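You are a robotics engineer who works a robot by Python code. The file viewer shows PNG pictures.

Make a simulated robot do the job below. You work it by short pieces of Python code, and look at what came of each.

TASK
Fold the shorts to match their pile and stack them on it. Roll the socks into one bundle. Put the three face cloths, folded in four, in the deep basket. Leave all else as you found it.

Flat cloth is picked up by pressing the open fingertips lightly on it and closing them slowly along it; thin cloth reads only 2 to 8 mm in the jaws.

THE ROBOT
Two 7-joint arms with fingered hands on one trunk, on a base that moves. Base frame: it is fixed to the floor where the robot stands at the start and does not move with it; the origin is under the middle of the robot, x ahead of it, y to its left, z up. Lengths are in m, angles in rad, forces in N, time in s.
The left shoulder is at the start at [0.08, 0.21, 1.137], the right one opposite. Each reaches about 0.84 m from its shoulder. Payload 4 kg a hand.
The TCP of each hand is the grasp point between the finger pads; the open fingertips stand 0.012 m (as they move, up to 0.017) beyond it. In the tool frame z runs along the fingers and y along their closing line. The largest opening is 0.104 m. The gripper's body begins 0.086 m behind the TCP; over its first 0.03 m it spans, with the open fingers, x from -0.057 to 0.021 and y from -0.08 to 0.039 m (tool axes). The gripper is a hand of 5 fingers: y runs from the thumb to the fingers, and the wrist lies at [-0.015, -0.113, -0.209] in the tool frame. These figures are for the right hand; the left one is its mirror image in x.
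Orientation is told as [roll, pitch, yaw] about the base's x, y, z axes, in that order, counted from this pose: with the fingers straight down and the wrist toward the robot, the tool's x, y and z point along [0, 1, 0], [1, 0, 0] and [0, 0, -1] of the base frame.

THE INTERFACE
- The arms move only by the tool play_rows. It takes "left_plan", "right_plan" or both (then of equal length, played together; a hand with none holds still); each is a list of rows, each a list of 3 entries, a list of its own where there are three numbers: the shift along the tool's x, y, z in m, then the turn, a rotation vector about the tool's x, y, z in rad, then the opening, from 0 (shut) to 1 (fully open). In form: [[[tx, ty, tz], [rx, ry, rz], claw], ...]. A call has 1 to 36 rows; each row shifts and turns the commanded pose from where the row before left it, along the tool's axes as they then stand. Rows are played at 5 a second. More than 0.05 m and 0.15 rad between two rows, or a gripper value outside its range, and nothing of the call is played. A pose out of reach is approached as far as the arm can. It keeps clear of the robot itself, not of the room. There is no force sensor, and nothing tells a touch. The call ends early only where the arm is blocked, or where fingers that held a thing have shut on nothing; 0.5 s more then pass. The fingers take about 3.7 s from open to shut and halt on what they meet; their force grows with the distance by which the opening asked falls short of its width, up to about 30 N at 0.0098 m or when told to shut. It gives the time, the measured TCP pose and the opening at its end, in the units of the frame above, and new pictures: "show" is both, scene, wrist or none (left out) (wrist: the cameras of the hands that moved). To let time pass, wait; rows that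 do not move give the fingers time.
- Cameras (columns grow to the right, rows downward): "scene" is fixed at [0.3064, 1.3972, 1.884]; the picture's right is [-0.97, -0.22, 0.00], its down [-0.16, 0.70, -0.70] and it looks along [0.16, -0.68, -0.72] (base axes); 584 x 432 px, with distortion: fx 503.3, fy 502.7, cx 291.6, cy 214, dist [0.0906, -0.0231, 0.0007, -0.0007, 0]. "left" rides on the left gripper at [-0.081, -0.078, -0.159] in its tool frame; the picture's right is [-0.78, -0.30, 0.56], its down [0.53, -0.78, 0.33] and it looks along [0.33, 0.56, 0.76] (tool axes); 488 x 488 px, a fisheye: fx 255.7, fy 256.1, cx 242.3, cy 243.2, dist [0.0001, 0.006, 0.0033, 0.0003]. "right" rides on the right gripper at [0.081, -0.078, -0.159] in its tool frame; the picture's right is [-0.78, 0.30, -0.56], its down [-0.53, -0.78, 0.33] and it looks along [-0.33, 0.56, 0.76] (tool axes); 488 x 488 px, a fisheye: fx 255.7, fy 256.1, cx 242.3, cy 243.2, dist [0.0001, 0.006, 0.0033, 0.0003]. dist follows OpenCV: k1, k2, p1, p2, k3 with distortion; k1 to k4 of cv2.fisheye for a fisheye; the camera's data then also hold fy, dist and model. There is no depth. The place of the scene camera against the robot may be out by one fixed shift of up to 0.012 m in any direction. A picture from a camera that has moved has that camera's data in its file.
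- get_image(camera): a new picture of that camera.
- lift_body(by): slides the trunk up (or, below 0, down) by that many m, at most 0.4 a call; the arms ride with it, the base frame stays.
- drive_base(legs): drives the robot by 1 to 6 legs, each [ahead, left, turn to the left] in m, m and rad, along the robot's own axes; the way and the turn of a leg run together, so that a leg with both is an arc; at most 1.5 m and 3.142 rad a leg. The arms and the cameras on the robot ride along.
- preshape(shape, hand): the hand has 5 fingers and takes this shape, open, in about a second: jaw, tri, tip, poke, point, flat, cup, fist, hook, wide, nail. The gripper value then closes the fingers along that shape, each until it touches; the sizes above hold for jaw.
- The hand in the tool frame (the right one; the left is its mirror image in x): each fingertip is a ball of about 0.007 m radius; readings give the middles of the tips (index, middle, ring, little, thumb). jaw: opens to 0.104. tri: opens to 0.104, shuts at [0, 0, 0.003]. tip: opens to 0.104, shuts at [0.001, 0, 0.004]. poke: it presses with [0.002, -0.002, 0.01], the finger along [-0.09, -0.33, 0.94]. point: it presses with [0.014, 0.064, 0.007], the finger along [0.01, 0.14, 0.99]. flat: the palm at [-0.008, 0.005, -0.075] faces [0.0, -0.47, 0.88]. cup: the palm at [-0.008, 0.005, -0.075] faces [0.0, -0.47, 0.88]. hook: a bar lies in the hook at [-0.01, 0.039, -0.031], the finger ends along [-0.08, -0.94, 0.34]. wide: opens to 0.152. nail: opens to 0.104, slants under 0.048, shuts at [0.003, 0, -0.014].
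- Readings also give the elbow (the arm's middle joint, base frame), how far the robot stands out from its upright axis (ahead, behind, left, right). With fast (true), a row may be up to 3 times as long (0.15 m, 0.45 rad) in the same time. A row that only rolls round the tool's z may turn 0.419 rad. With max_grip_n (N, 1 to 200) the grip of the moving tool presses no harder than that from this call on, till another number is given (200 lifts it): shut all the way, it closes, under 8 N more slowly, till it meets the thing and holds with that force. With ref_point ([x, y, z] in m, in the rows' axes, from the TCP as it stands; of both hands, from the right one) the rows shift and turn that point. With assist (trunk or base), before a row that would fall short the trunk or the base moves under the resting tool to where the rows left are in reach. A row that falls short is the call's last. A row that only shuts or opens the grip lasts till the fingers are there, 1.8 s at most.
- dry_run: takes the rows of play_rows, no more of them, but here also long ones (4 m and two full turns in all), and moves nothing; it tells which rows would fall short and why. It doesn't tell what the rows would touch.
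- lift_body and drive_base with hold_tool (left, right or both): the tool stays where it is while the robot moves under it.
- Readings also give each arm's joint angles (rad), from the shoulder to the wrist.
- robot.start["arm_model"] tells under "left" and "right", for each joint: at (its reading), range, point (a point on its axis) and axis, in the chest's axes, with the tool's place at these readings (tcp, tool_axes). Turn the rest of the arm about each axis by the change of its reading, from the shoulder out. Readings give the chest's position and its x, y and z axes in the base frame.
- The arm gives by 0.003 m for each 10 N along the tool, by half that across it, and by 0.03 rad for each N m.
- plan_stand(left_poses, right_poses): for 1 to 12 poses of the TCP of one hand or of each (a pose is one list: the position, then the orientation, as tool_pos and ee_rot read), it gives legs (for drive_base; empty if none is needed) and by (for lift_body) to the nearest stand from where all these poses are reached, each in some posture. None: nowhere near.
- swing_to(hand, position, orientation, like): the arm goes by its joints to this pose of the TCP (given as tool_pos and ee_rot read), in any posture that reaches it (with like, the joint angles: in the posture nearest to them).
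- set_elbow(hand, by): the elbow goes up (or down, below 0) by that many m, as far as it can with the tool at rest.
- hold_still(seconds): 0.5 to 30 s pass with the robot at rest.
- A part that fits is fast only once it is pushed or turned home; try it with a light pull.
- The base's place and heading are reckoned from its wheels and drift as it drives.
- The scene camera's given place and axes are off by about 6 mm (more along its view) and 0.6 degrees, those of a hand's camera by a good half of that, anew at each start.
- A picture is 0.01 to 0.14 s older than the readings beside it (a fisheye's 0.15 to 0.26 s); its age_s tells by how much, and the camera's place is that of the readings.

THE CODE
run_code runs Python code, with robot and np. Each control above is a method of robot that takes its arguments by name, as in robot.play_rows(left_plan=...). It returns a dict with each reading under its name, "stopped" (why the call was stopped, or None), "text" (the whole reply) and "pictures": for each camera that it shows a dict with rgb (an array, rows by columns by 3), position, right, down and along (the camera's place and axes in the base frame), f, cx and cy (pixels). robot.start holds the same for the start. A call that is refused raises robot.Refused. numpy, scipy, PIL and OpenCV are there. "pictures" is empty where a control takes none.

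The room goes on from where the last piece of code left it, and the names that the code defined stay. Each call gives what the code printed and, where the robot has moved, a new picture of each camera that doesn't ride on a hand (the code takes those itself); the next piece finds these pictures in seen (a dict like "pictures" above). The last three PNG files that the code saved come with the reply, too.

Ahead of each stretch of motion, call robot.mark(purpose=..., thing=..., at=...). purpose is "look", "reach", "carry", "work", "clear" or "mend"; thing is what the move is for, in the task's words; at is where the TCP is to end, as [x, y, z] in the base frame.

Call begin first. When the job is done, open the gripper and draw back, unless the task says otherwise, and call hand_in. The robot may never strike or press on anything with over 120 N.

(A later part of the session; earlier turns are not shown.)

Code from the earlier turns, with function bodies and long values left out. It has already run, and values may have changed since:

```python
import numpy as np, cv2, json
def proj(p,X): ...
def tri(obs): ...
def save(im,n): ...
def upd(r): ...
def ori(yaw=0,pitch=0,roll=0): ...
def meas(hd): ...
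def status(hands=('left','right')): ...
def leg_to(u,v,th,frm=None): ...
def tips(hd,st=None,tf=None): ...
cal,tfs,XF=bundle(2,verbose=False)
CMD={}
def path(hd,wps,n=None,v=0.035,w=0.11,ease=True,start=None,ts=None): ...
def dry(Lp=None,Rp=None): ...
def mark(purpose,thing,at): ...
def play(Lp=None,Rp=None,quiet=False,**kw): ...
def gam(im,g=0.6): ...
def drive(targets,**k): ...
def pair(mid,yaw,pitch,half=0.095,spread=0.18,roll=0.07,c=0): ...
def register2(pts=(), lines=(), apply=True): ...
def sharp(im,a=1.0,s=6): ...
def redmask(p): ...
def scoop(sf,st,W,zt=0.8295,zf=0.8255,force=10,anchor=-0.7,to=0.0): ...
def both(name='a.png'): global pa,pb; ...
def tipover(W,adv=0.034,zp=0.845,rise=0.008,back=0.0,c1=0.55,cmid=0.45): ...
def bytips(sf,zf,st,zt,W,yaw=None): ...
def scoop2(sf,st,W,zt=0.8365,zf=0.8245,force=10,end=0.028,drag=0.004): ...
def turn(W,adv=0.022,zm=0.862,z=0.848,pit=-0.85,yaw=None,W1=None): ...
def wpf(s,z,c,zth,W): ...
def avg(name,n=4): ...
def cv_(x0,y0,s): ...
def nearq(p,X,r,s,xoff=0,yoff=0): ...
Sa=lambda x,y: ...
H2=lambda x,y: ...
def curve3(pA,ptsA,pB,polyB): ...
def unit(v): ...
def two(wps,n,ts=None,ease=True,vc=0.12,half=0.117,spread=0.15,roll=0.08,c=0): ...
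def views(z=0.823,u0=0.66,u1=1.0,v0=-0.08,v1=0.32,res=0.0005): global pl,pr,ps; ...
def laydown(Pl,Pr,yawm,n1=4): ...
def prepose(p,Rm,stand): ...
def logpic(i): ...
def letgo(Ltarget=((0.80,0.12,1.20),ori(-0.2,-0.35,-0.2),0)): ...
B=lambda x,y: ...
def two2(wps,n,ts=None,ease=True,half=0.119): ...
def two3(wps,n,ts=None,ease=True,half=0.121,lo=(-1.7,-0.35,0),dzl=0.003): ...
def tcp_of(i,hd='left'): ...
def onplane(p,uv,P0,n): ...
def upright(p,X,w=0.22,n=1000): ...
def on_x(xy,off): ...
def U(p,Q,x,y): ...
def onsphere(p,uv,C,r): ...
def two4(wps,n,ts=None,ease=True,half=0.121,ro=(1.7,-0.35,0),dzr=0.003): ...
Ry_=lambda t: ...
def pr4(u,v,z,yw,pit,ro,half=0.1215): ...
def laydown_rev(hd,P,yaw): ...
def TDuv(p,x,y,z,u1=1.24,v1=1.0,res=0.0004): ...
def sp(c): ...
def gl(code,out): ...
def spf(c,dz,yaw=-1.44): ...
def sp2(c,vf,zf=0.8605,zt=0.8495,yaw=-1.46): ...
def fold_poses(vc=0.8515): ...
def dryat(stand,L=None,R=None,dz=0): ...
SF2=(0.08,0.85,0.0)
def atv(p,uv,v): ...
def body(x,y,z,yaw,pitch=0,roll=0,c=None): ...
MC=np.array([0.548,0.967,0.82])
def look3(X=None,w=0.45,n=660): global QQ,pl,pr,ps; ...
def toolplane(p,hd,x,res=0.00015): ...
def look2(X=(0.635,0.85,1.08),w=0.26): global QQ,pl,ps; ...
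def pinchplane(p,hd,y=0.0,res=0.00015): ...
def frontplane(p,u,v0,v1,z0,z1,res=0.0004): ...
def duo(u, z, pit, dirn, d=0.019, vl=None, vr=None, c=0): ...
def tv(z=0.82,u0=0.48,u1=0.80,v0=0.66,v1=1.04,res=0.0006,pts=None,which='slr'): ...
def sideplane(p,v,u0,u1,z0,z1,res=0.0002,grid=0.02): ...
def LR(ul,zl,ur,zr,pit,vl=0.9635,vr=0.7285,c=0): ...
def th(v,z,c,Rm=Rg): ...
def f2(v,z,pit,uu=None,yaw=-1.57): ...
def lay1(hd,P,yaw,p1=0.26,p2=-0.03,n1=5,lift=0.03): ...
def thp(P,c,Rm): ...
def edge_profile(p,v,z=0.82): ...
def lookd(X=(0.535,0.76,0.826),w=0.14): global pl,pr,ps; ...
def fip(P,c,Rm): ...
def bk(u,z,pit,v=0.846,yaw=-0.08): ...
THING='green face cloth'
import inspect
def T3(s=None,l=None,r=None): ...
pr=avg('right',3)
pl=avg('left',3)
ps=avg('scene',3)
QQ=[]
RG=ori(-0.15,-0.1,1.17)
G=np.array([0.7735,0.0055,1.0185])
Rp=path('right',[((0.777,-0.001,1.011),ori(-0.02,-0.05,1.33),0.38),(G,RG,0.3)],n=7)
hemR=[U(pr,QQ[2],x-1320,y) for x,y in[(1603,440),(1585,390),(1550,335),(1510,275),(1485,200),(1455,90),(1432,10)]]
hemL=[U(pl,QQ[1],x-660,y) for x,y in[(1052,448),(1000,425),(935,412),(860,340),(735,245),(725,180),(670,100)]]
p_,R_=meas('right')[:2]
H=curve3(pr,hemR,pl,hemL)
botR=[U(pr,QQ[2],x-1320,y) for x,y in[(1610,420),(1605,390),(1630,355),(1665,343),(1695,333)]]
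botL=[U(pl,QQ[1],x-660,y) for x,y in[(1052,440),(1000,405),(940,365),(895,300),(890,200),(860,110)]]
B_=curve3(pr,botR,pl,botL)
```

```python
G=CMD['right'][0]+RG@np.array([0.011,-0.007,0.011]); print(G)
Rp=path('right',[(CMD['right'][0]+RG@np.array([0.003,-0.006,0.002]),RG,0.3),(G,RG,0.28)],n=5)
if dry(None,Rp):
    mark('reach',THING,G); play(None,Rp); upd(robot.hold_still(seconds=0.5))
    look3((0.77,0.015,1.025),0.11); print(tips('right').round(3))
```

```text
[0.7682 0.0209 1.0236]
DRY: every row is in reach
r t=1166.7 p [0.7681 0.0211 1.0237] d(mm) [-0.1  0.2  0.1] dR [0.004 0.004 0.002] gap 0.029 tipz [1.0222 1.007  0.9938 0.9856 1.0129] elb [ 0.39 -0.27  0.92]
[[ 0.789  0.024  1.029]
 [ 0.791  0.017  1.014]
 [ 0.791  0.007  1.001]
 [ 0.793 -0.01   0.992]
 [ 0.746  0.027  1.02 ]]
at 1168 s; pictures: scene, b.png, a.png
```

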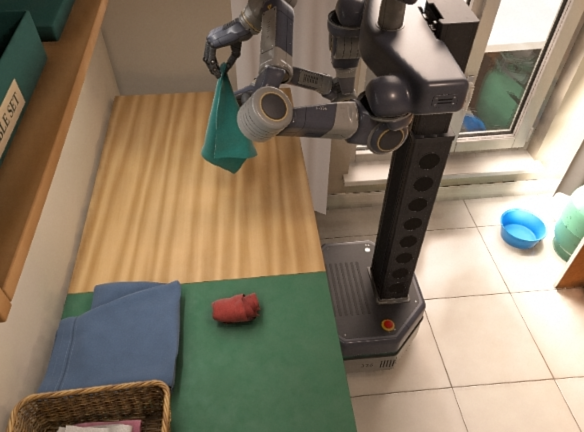

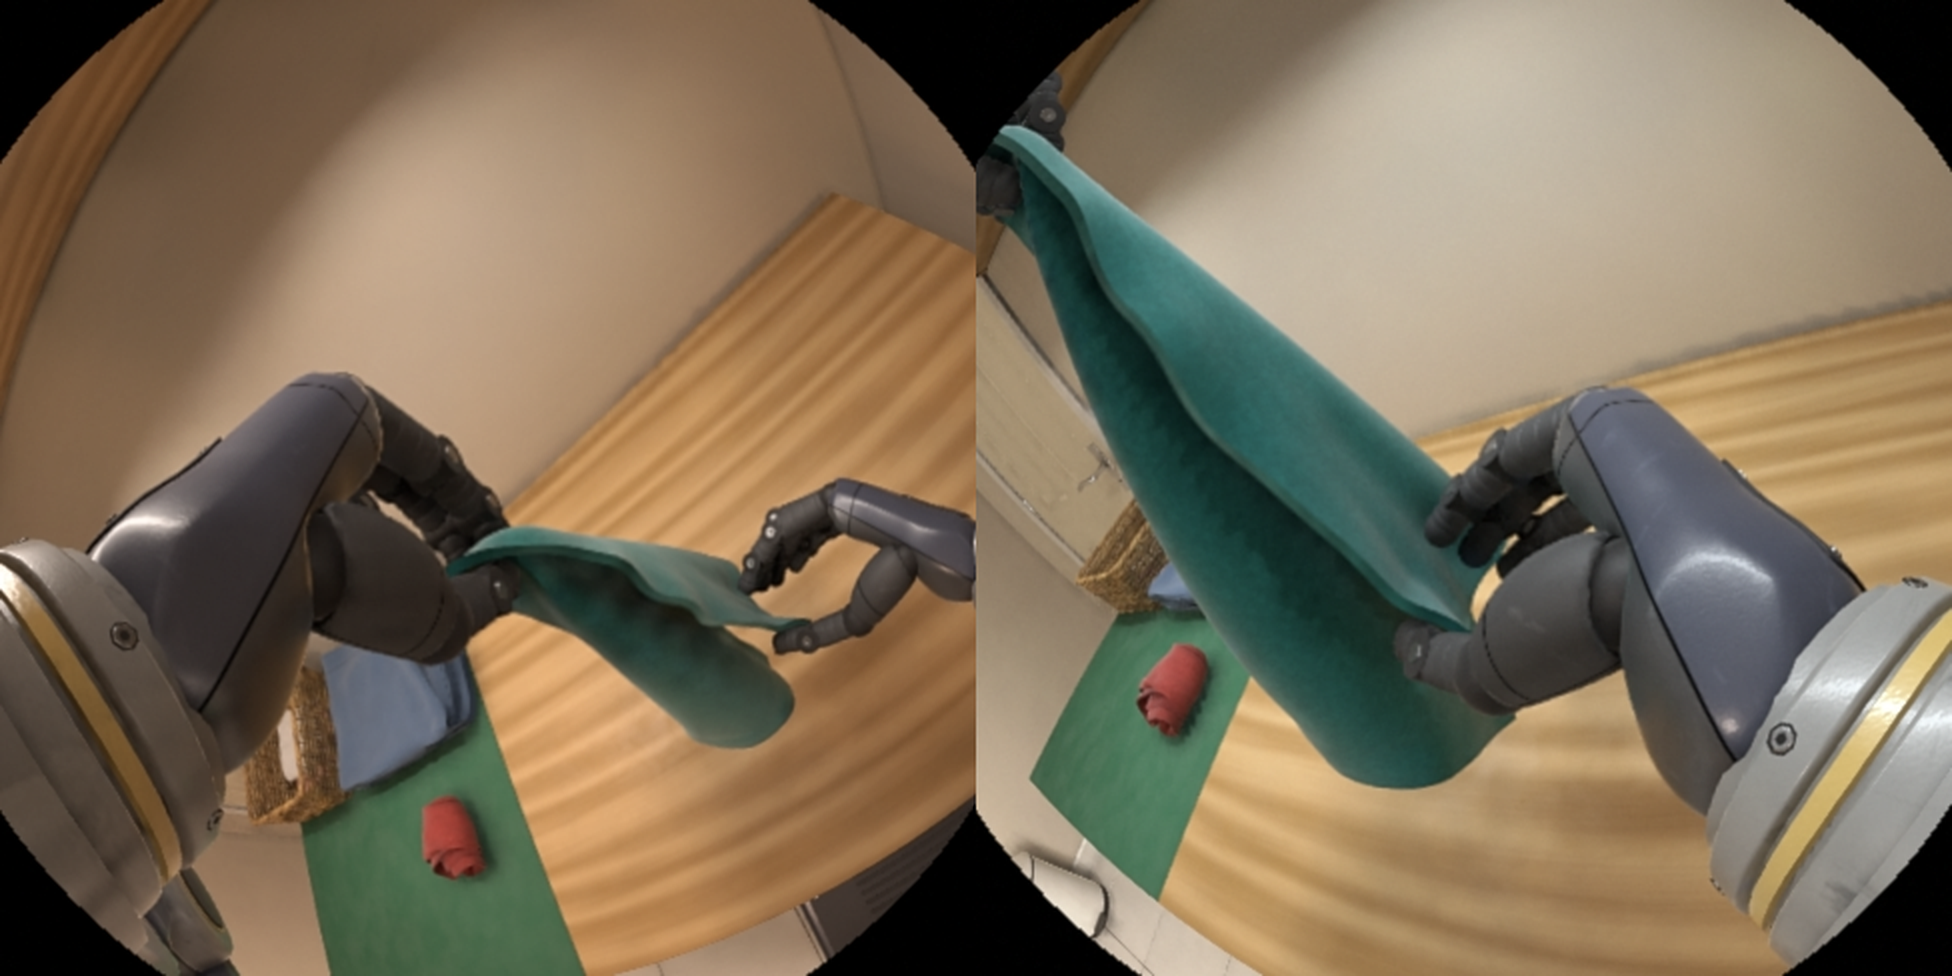

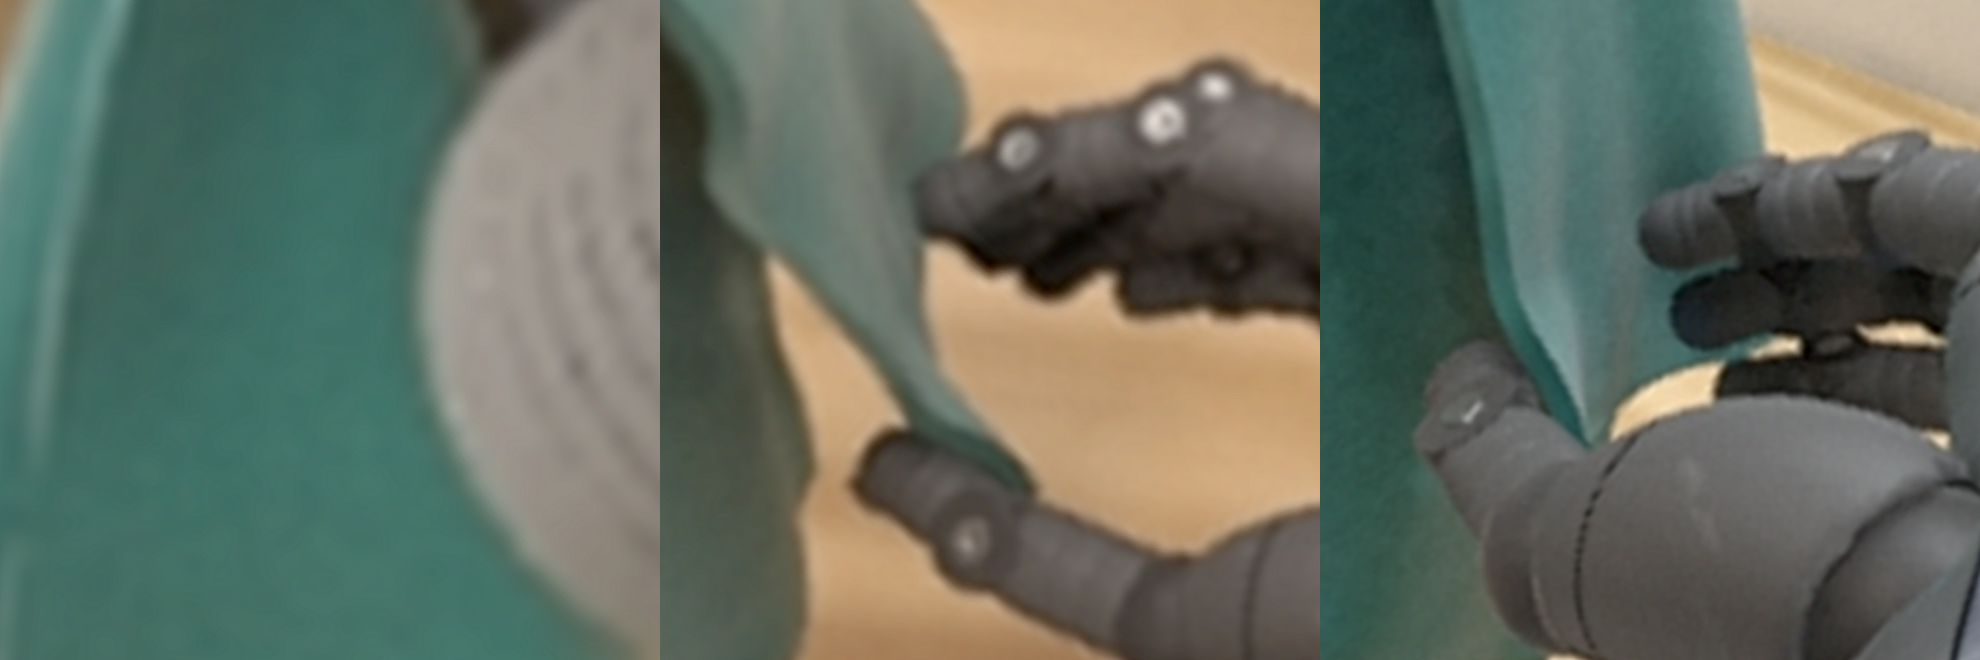

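```python
pr=avg('right',3); pl=avg('left',3)
X=(0.76,0.015,1.02); ims=[];Q2=[]
TT=tips('right')
for p in (pl,pr):
    im,Q=upright(p,X,0.09,950); im=sharp(gam(im,0.6),1.2,10).copy(); Q2.append(Q)
    uv=np.array(proj(p,Q.reshape(-1,3)[::1])).reshape(950,950,2)
    for t in TT:
        q=np.array(proj(p,t[None]))[0]; i=np.unravel_index(np.argmin(((uv-q)**2).sum(-1)),(950,950)); cv2.circle(im,(int(i[1]),int(i[0])),5,(255,0,0),-1)
    ims.append(im)
save(np.hstack(ims),'a.png'); print(pl['position'],pr['position'])
```

```text
[0.6642 0.0035 1.3634] [ 0.6642 -0.0781  1.1483]
at 1169 s; pictures: a.png
```

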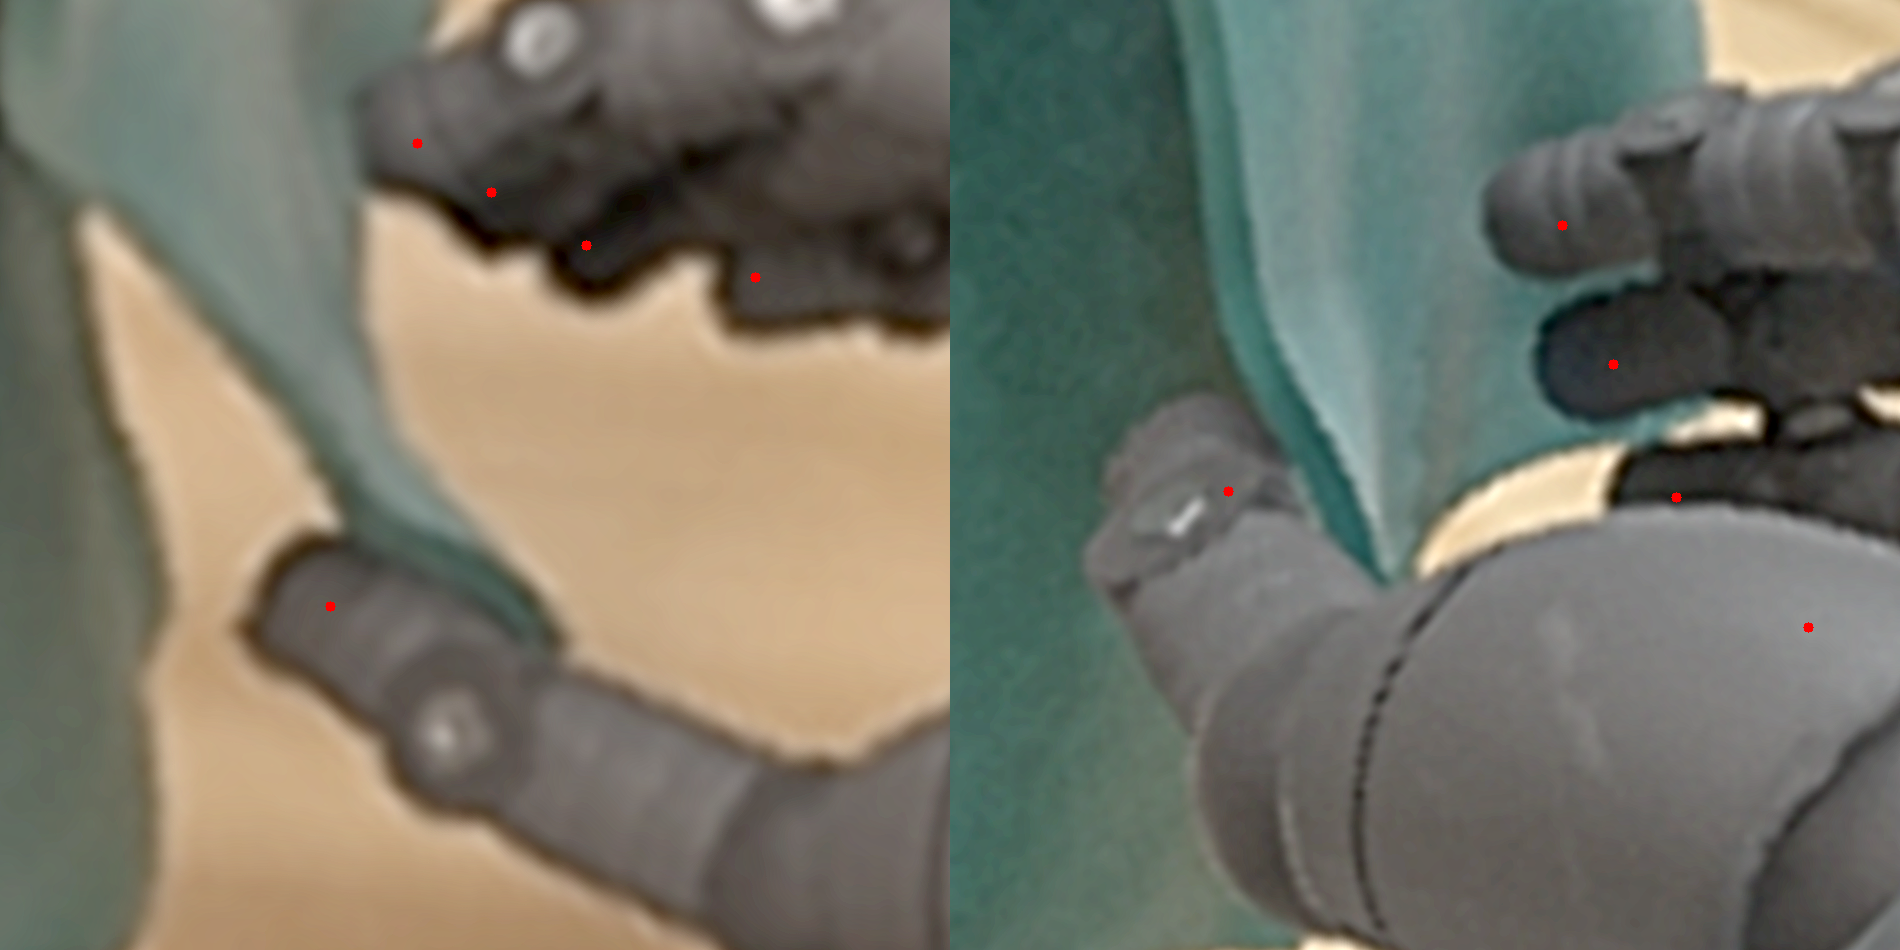

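```python
uR=lambda x,y:U(pr,Q2[1],min(949,x-950+17),min(949,y+14)); uL=lambda x,y:U(pl,Q2[0],x+14,y+11)
hemR=[uR(*q) for q in[(1385,590),(1340,505),(1290,420),(1240,330),(1215,200),(1200,80),(1193,0)]]
hemL=[uL(*q) for q in[(580,680),(550,645),(470,570),(400,525),(345,480),(280,390),(110,205),(10,130),(0,30)]]
p_,R_=meas('right')[:2]
H=curve3(pr,hemR,pl,hemL); print(((H-p_)@R_).round(4))
botR=[uR(*q) for q in[(1415,570),(1450,505),(1520,468),(1620,440),(1700,400)]]
botL=[uL(*q) for q in[(580,660),(555,630),(470,510),(395,410),(365,300),(365,190),(430,40)]]
B_=curve3(pr,botR,pl,botL); print(((B_-p_)@R_).round(4))
```

```text
[0.7765 0.0349 0.9738] 0.0 88
[0.749  0.0129 1.0235] 0.0 35
[0.7343 0.0022 1.0504] 0.0 2
[0.7308 0.002  1.0616] 0.0012 0
[0.7287 0.0018 1.0736] 0.0 0
[0.7456 0.0234 1.065 ] 0.0 72
[0.748  0.0264 1.0698] 0.0 85
[[-0.0404  0.0013  0.033 ]
 [-0.0027 -0.0177 -0.0109]
 [ 0.0182 -0.028  -0.0334]
 [ 0.0285 -0.0304 -0.0385]
 [ 0.0395 -0.0313 -0.0438]
 [ 0.0397 -0.0186 -0.0179]
 [ 0.0451 -0.0163 -0.0167]]
[0.7613 0.0153 1.0036] 0.0 58
[0.7775 0.0255 0.9942] 0.0001 104
[0.7941 0.0294 0.9858] 0.0001 141
[0.8111 0.0275 0.9802] 0.0001 180
[0.8187 0.0239 0.9837] 0.0042 199
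[[-0.0204 -0.0079  0.0012]
 [-0.0255  0.0057  0.0168]
 [-0.0322  0.0206  0.0264]
 [-0.0386  0.0371  0.0298]
 [-0.037   0.0454  0.0265]]
at 1169 s; pictures: none, as the robot has not moved
```

```python
G0=CMD['right'][0].copy()
Rp=[(G0+RG@np.array([0,0.001,0.003])*min(1,i/3),RG,max(0,0.28-0.045*i)) for i in range(1,10)]
mark('reach',THING,Rp[-1][0]); play(None,Rp,max_grip_n=12)
look3((0.77,0.015,1.025),0.13); print(tips('right').round(3))
```

```text
r t=1171.7 p [0.7691 0.0238 1.0224] d(mm) [-0.6  0.4 -0.1] dR [0.004 0.004 0.002] gap 0.0063 tipz [1.0202 1.0053 0.9904 0.9817 1.0155] elb [ 0.39 -0.27  0.92]
[[ 0.781  0.029  1.027]
 [ 0.779  0.021  1.012]
 [ 0.776  0.012  0.997]
 [ 0.777 -0.006  0.989]
 [ 0.767  0.025  1.022]]
at 1172 s; pictures: scene, b.png, a.png
```

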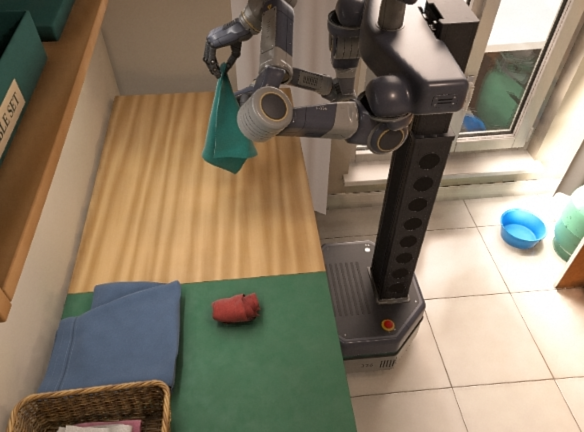

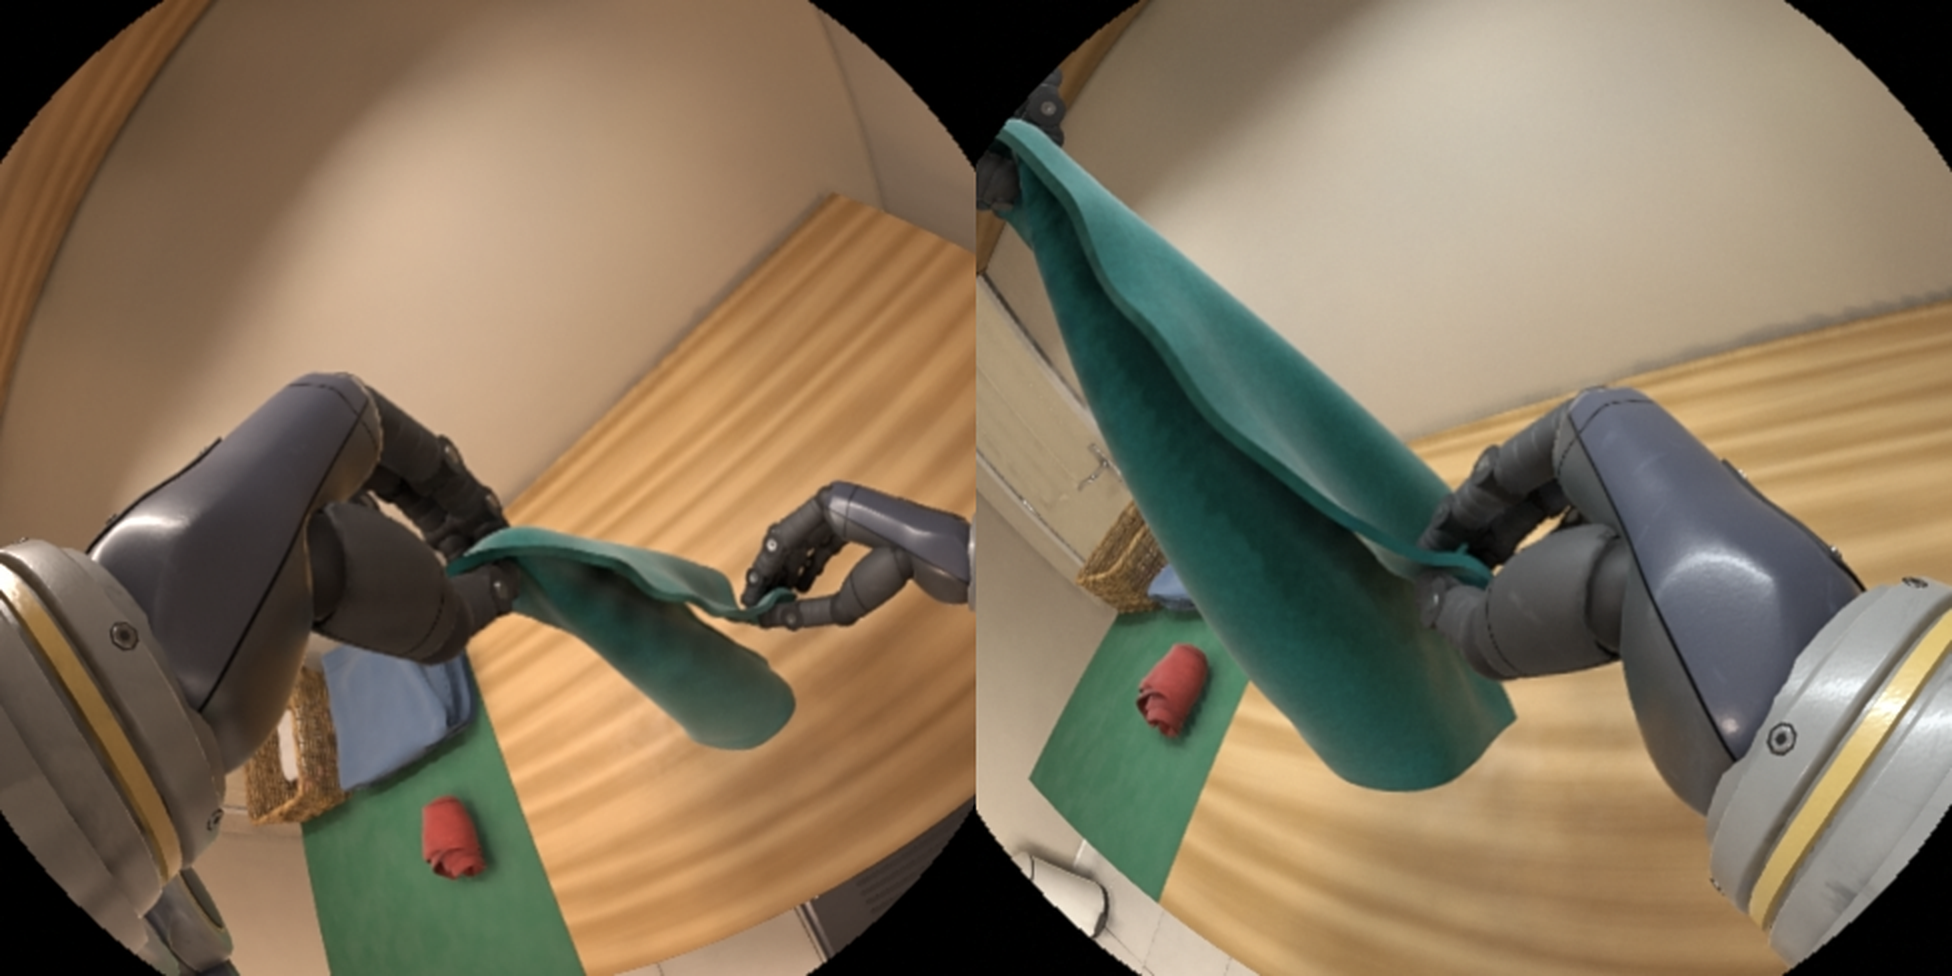

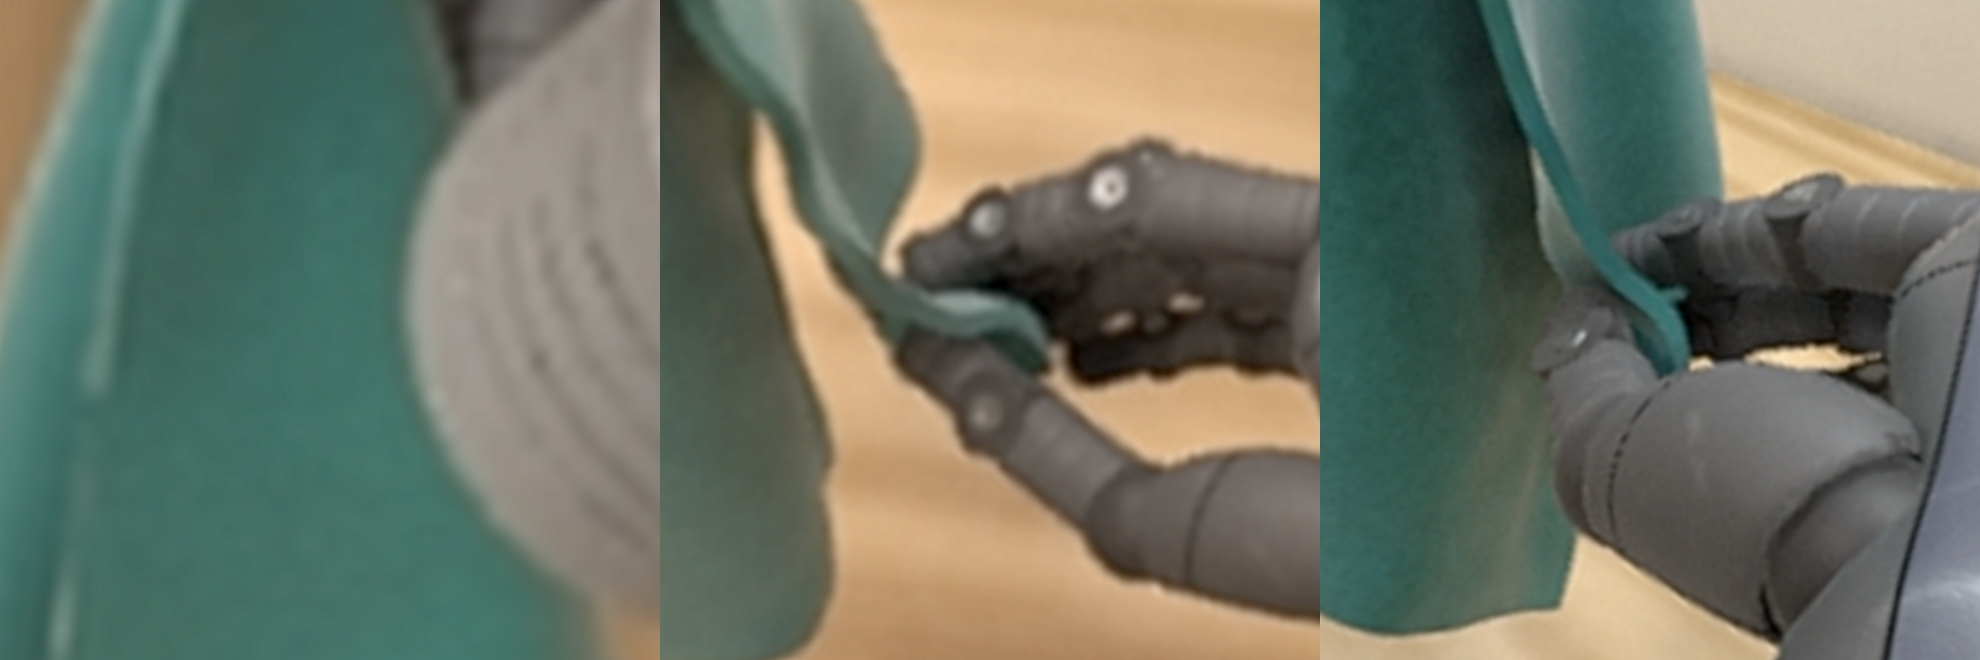

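```python
Lt,Rt=pair((0.77,0.075,1.185),0.0,-0.05,half=0.115,spread=0.15,roll=0.06)
Lp=path('left',[((0.777,0.14,1.22),ori(-0.15,-0.1,0.03),0),Lt],n=16,ts=[0.5,1]); Rp=path('right',[((0.77,-0.025,1.085),ori(0.02,-0.07,0.65),0),Rt],n=16,ts=[0.5,1])
print(np.round([np.linalg.norm(a[0]-b[0]) for a,b in zip(Lp,Rp)],3))
if dry(Lp,Rp):
    mark('work',THING,Rt[0]); play(Lp,Rp); upd(robot.hold_still(seconds=1.0))
    look3((0.77,0.075,1.08),0.42)
```

```text
[0.216 0.216 0.215 0.214 0.214 0.213 0.213 0.213 0.213 0.214 0.215 0.217 0.221 0.226 0.229 0.23 ]
DRY: every row is in reach
l t=1177.6 p [0.7691 0.1877 1.1856] d(mm) [-0.9 -2.3  0.6] dR [ 0.007 -0.009  0.014] gap 0.0073 tipz [1.1768 1.1752 1.1775 1.1884 1.1772] elb [0.63 0.49 1.24]
r t=1177.6 p [ 0.7694 -0.0399  1.1851] d(mm) [-0.6  0.1  0.1] dR [0.002 0.005 0.006] gap 0.0059 tipz [1.1742 1.1752 1.1764 1.1883 1.1766] elb [ 0.63 -0.34  1.24]
at 1179 s; pictures: scene, b.png, a.png
```

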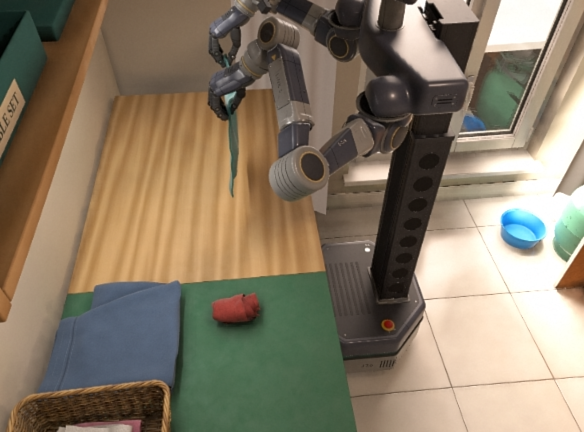

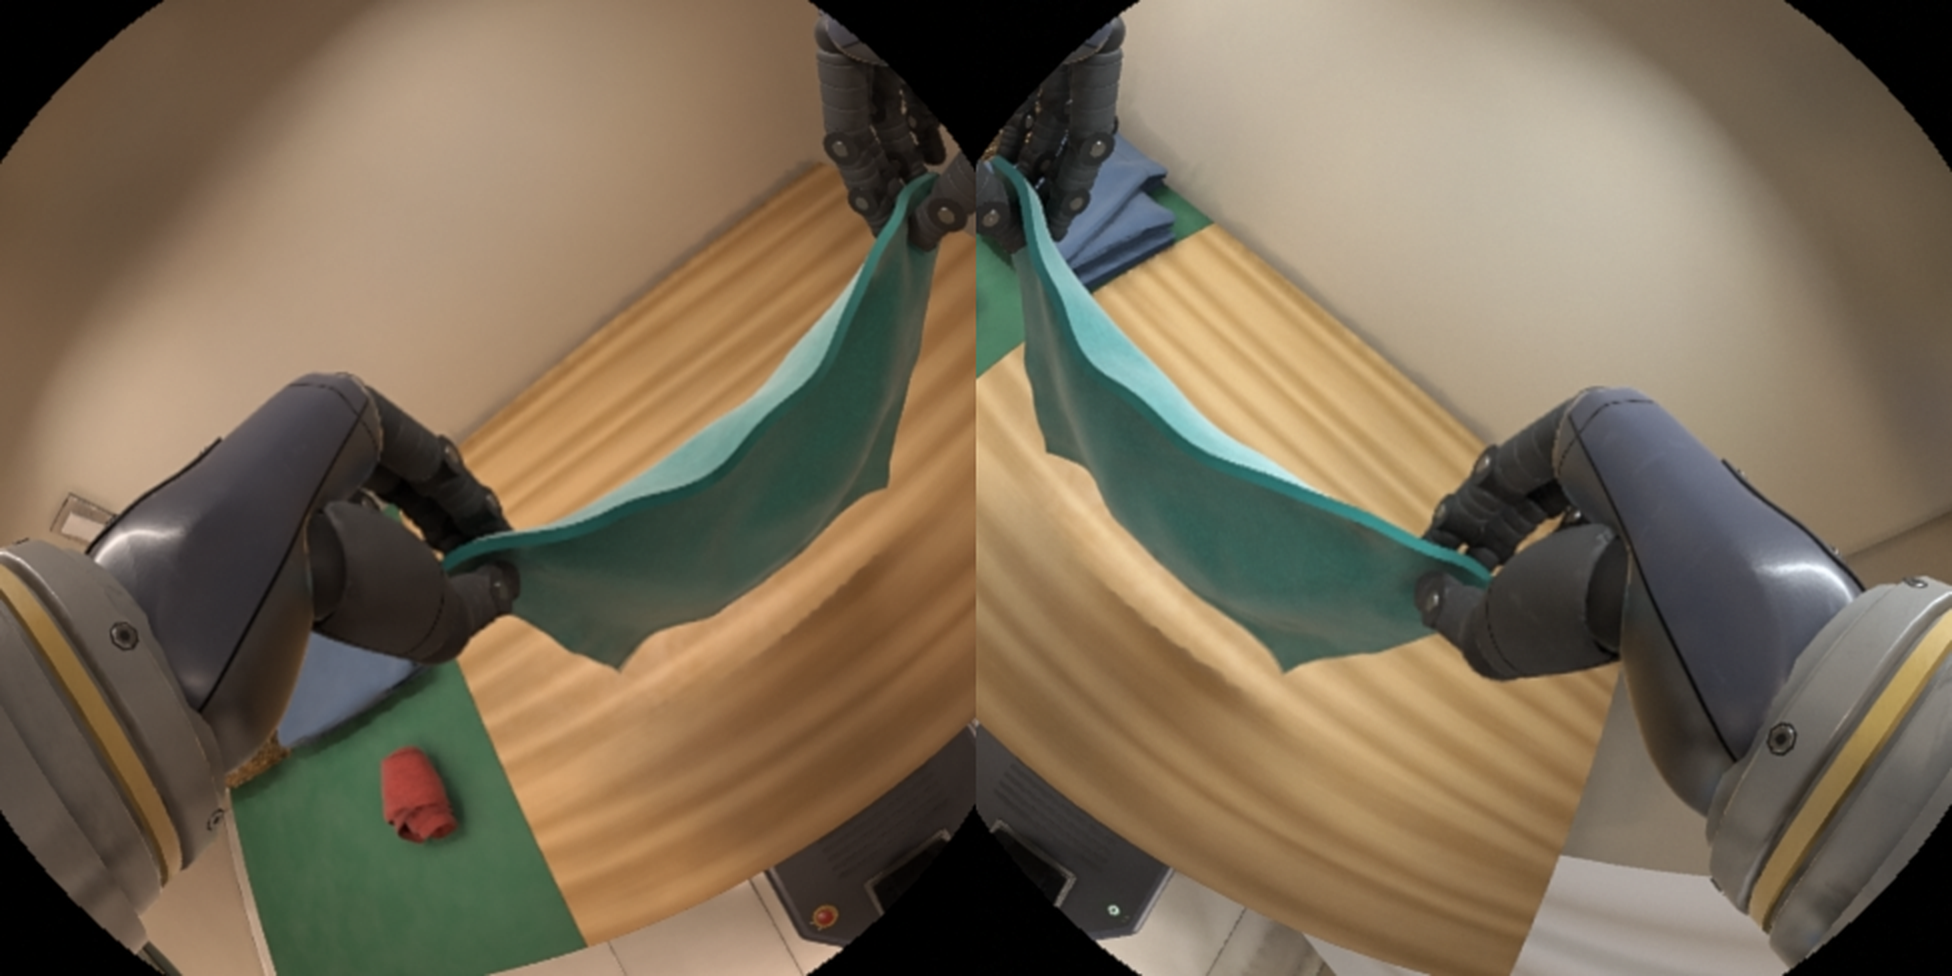

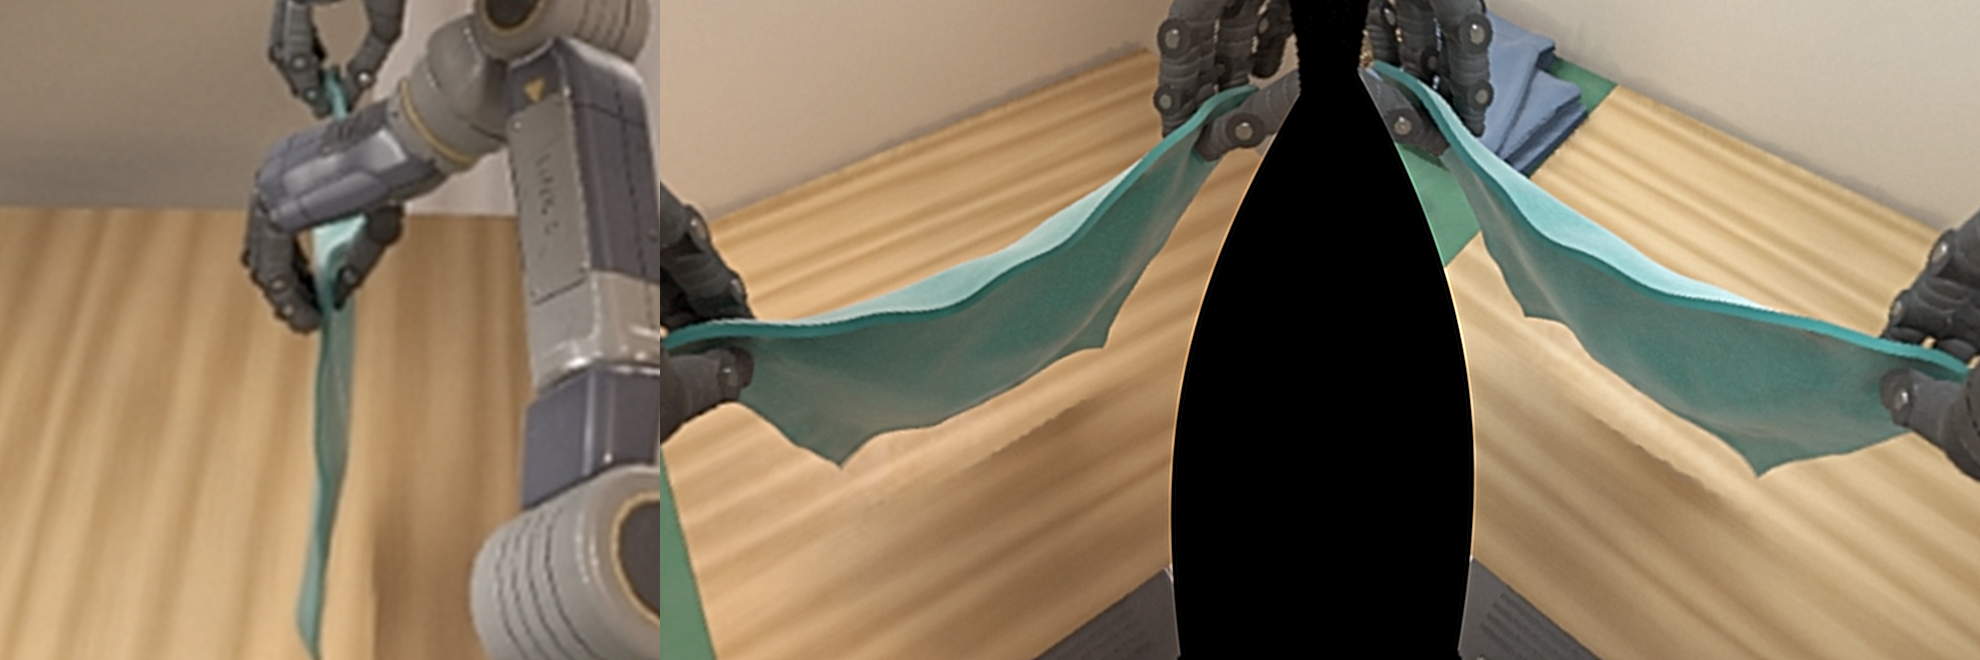

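```python
BL=tri([(pl,H2(620,671)),(pr,H2(1047-976,452))]); BR=tri([(pl,H2(887,486)),(pr,H2(1284-976,673))]); print(BL,BR,np.linalg.norm(BL[0]-BR[0]))
print(meas('left')[0]-BL[0],meas('right')[0]-BR[0])
print('top L',tri([(pl,H2(470,548)),(pr,H2(1015-976,172))]))
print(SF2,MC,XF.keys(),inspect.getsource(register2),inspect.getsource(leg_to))
```

```text
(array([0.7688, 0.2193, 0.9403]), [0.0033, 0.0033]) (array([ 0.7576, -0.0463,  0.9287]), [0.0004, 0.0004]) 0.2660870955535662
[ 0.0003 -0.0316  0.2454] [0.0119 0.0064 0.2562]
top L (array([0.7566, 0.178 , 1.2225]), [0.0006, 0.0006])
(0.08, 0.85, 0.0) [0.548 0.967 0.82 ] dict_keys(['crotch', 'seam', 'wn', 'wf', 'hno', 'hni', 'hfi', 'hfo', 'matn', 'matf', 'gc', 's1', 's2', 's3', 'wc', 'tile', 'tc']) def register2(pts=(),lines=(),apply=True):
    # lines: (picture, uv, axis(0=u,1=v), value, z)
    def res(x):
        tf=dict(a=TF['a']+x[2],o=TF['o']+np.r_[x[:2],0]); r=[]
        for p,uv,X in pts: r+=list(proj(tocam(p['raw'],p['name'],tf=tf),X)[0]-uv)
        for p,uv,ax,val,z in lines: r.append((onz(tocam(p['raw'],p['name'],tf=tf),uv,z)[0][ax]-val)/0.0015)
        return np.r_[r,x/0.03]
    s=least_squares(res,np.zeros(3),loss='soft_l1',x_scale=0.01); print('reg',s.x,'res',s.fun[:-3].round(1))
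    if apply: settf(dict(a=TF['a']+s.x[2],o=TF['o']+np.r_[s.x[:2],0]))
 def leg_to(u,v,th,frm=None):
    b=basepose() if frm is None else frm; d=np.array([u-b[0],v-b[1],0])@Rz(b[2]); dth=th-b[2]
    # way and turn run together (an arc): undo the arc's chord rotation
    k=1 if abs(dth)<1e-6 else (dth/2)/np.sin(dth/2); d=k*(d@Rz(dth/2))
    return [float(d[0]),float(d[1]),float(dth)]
at 1179 s; pictures: none, as the robot has not moved
```

```python
rows=[];QB=[]
for X in (BL[0],BR[0]):
    ims=[];q=[]
    for p in (ps,pl,pr):
        im,Q=upright(p,X,0.14,480); ims.append(sharp(gam(im,0.7),1.0,6)); q.append(Q)
    rows.append(np.hstack(ims)); QB.append(q)
save(np.vstack(rows),'a.png')
```

```text
at 1179 s; pictures: a.png
```

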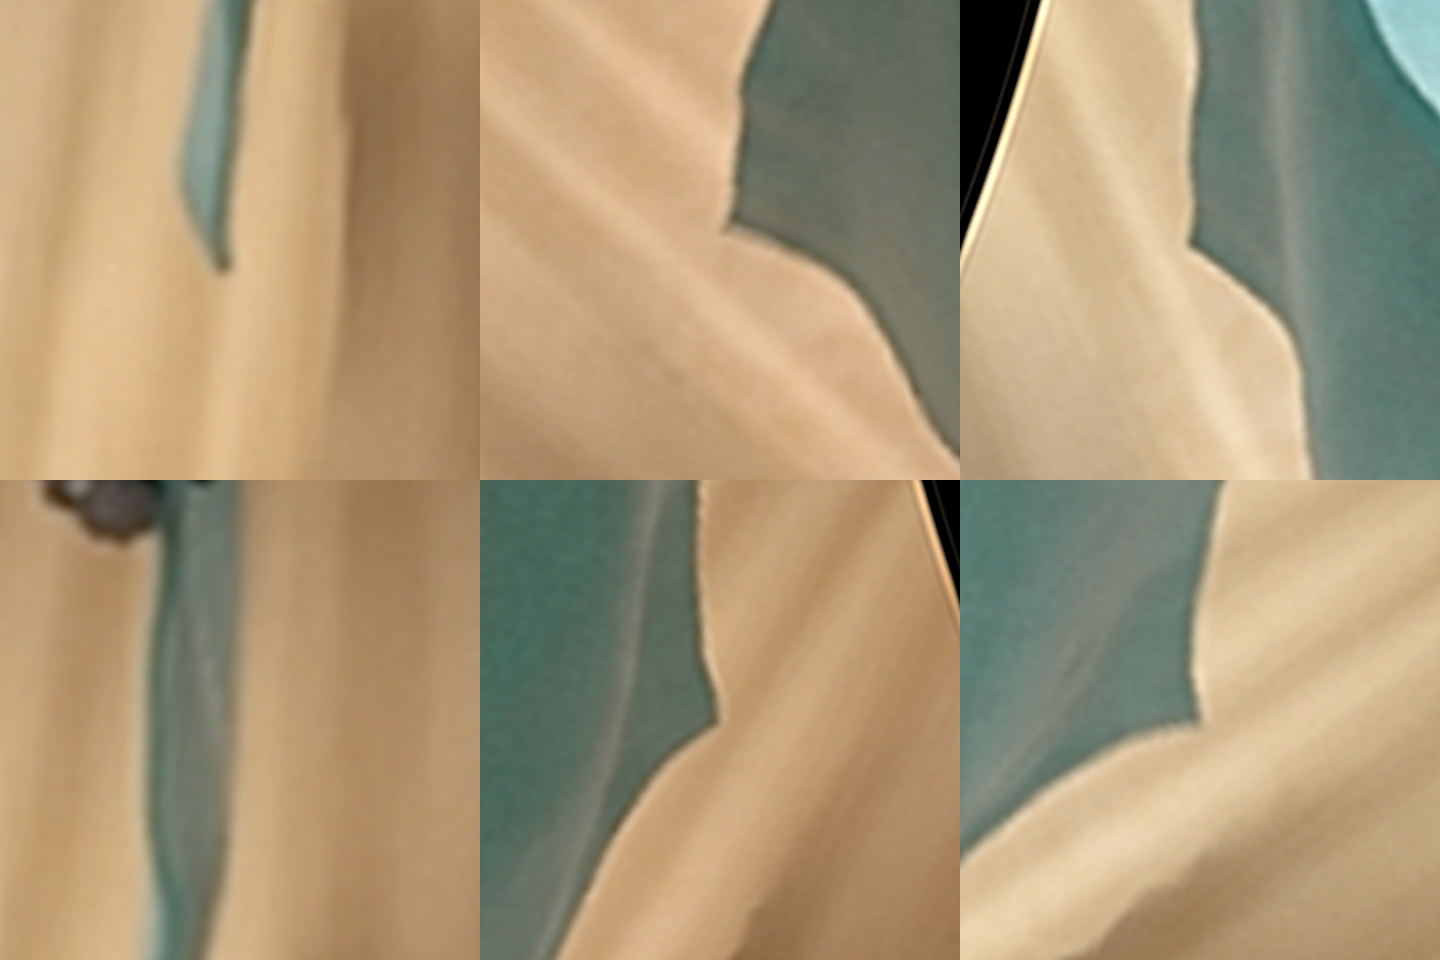

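```python
print(tri([(ps,U(ps,QB[0][0],224,272)),(pl,U(pl,QB[0][1],727-480,230)),(pr,U(pr,QB[0][2],1189-960,244))]))
print(tri([(ps,U(ps,QB[0][0],224,272)),(pl,U(pl,QB[0][1],727-480,230))]))
print(tri([(ps,U(ps,QB[0][0],224,272)),(pr,U(pr,QB[0][2],1189-960,244))]))
pr=avg('right',2); pl=avg('left',2); ps=avg('scene',2)
rows=[];QB=[]
for X in (BL[0],BR[0]):
    ims=[];q=[]
    for p in (ps,pl,pr):
        im,Q=upright(p,X,0.14,480); ims.append(sharp(gam(im,0.7),1.0,6)); q.append(Q)
    rows.append(np.hstack(ims)); QB.append(q)
save(np.vstack(rows),'a.png')
```

```text
(array([0.7718, 0.2231, 0.931 ]), [0.0015, 0.0032, 0.0046])
(array([0.7741, 0.2222, 0.9303]), [0.0008, 0.0008])
(array([0.7704, 0.2241, 0.9309]), [0.003, 0.003])
at 1180 s; pictures: a.png
```

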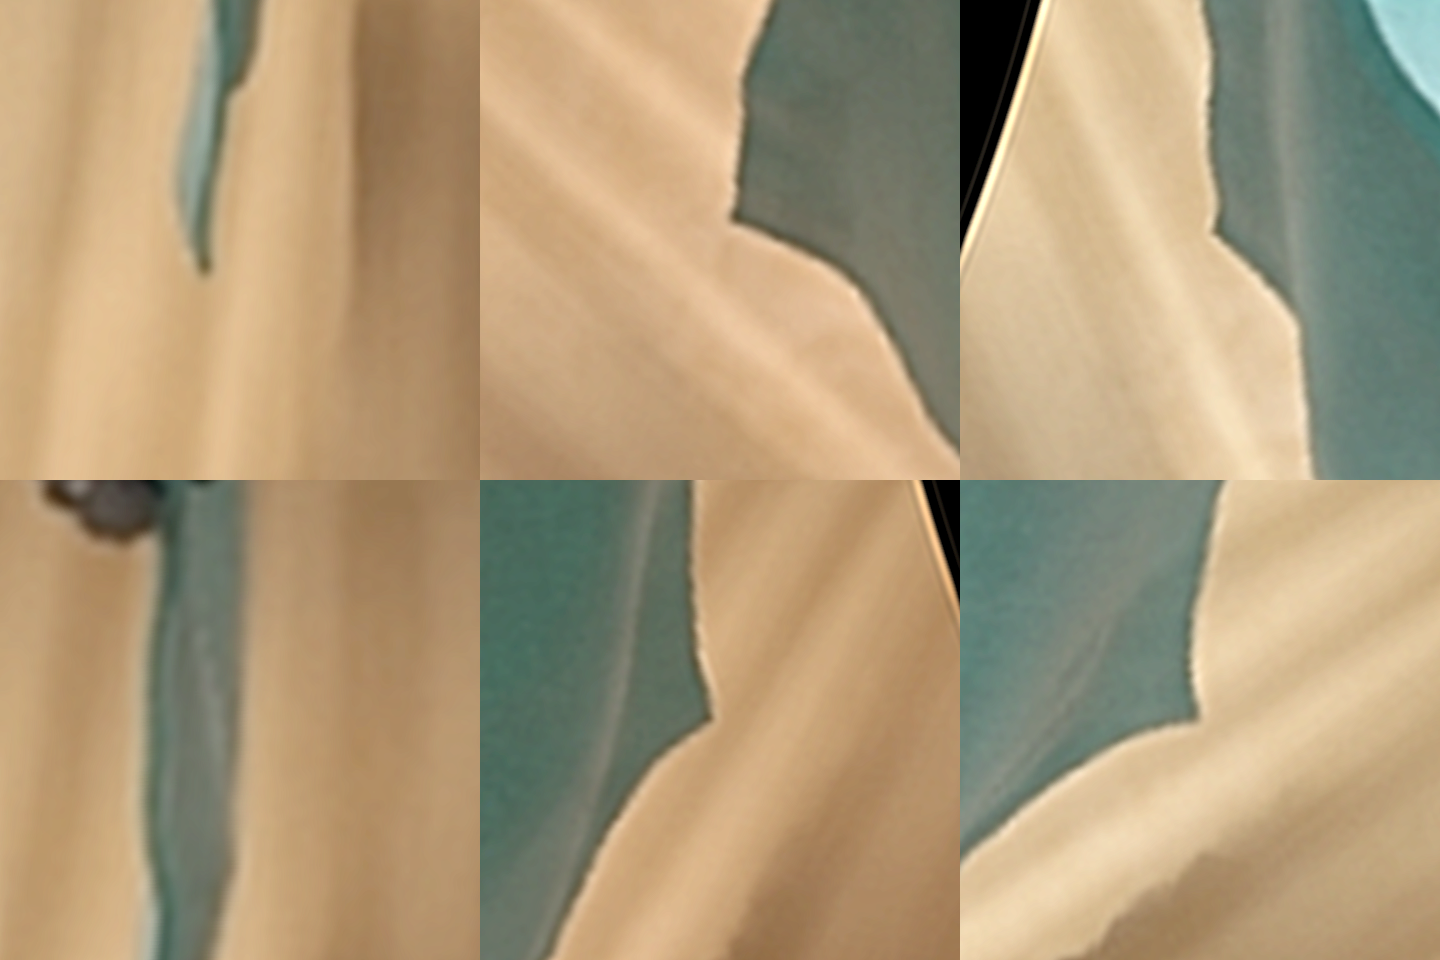

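```python
BL=tri([(ps,U(ps,QB[0][0],205,273)),(pl,U(pl,QB[0][1],732-480,218)),(pr,U(pr,QB[0][2],1213-960,234))]); print(BL)
print(tri([(pl,U(pl,QB[0][1],732-480,218)),(pr,U(pr,QB[0][2],1213-960,234))]))
BR=tri([(pl,U(pl,QB[1][1],714-480,718-480)),(pr,U(pr,QB[1][2],1200-960,719-480))]); print(BR)
print(meas('left')[0]-BL[0],meas('right')[0]-BR[0],np.linalg.norm(BL[0]-BR[0]))
```

```text
(array([0.7776, 0.2239, 0.9309]), [0.0012, 0.0012, 0.0023])
(array([0.7756, 0.2219, 0.9364]), [0.0016, 0.0016])
(array([ 0.7589, -0.0466,  0.9275]), [0.0008, 0.0008])
[-0.0085 -0.0362  0.2548] [0.0106 0.0068 0.2574] 0.27118696721900926
at 1180 s; pictures: none, as the robot has not moved
```

```python
mark('carry',THING,(0.514,0.965,1.185)); drive([SF2]); upd(robot.hold_still(seconds=1.0)); status(); look3((0.53,0.85,0.98),0.6)
```

```text
t 1188.0 stopped None base [0.086  0.8328 0.0078 1.1876]
  left [0.5184 0.9464 1.1852] rpy [-0.054 -0.056 -0.129] gap 0.0073 elbow [0.39 1.24 1.22] q [ 0.64  1.71 -0.8   1.92  1.33 -1.89  1.03]
  right [0.5202 0.7191 1.1849] rpy [ 0.063 -0.045  0.162] gap 0.0059 elbow [0.39 0.43 1.22] q [ 0.68  1.71 -0.8   1.92  1.36 -1.86  1.  ]
at 1189 s; pictures: scene, b.png, a.png
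```

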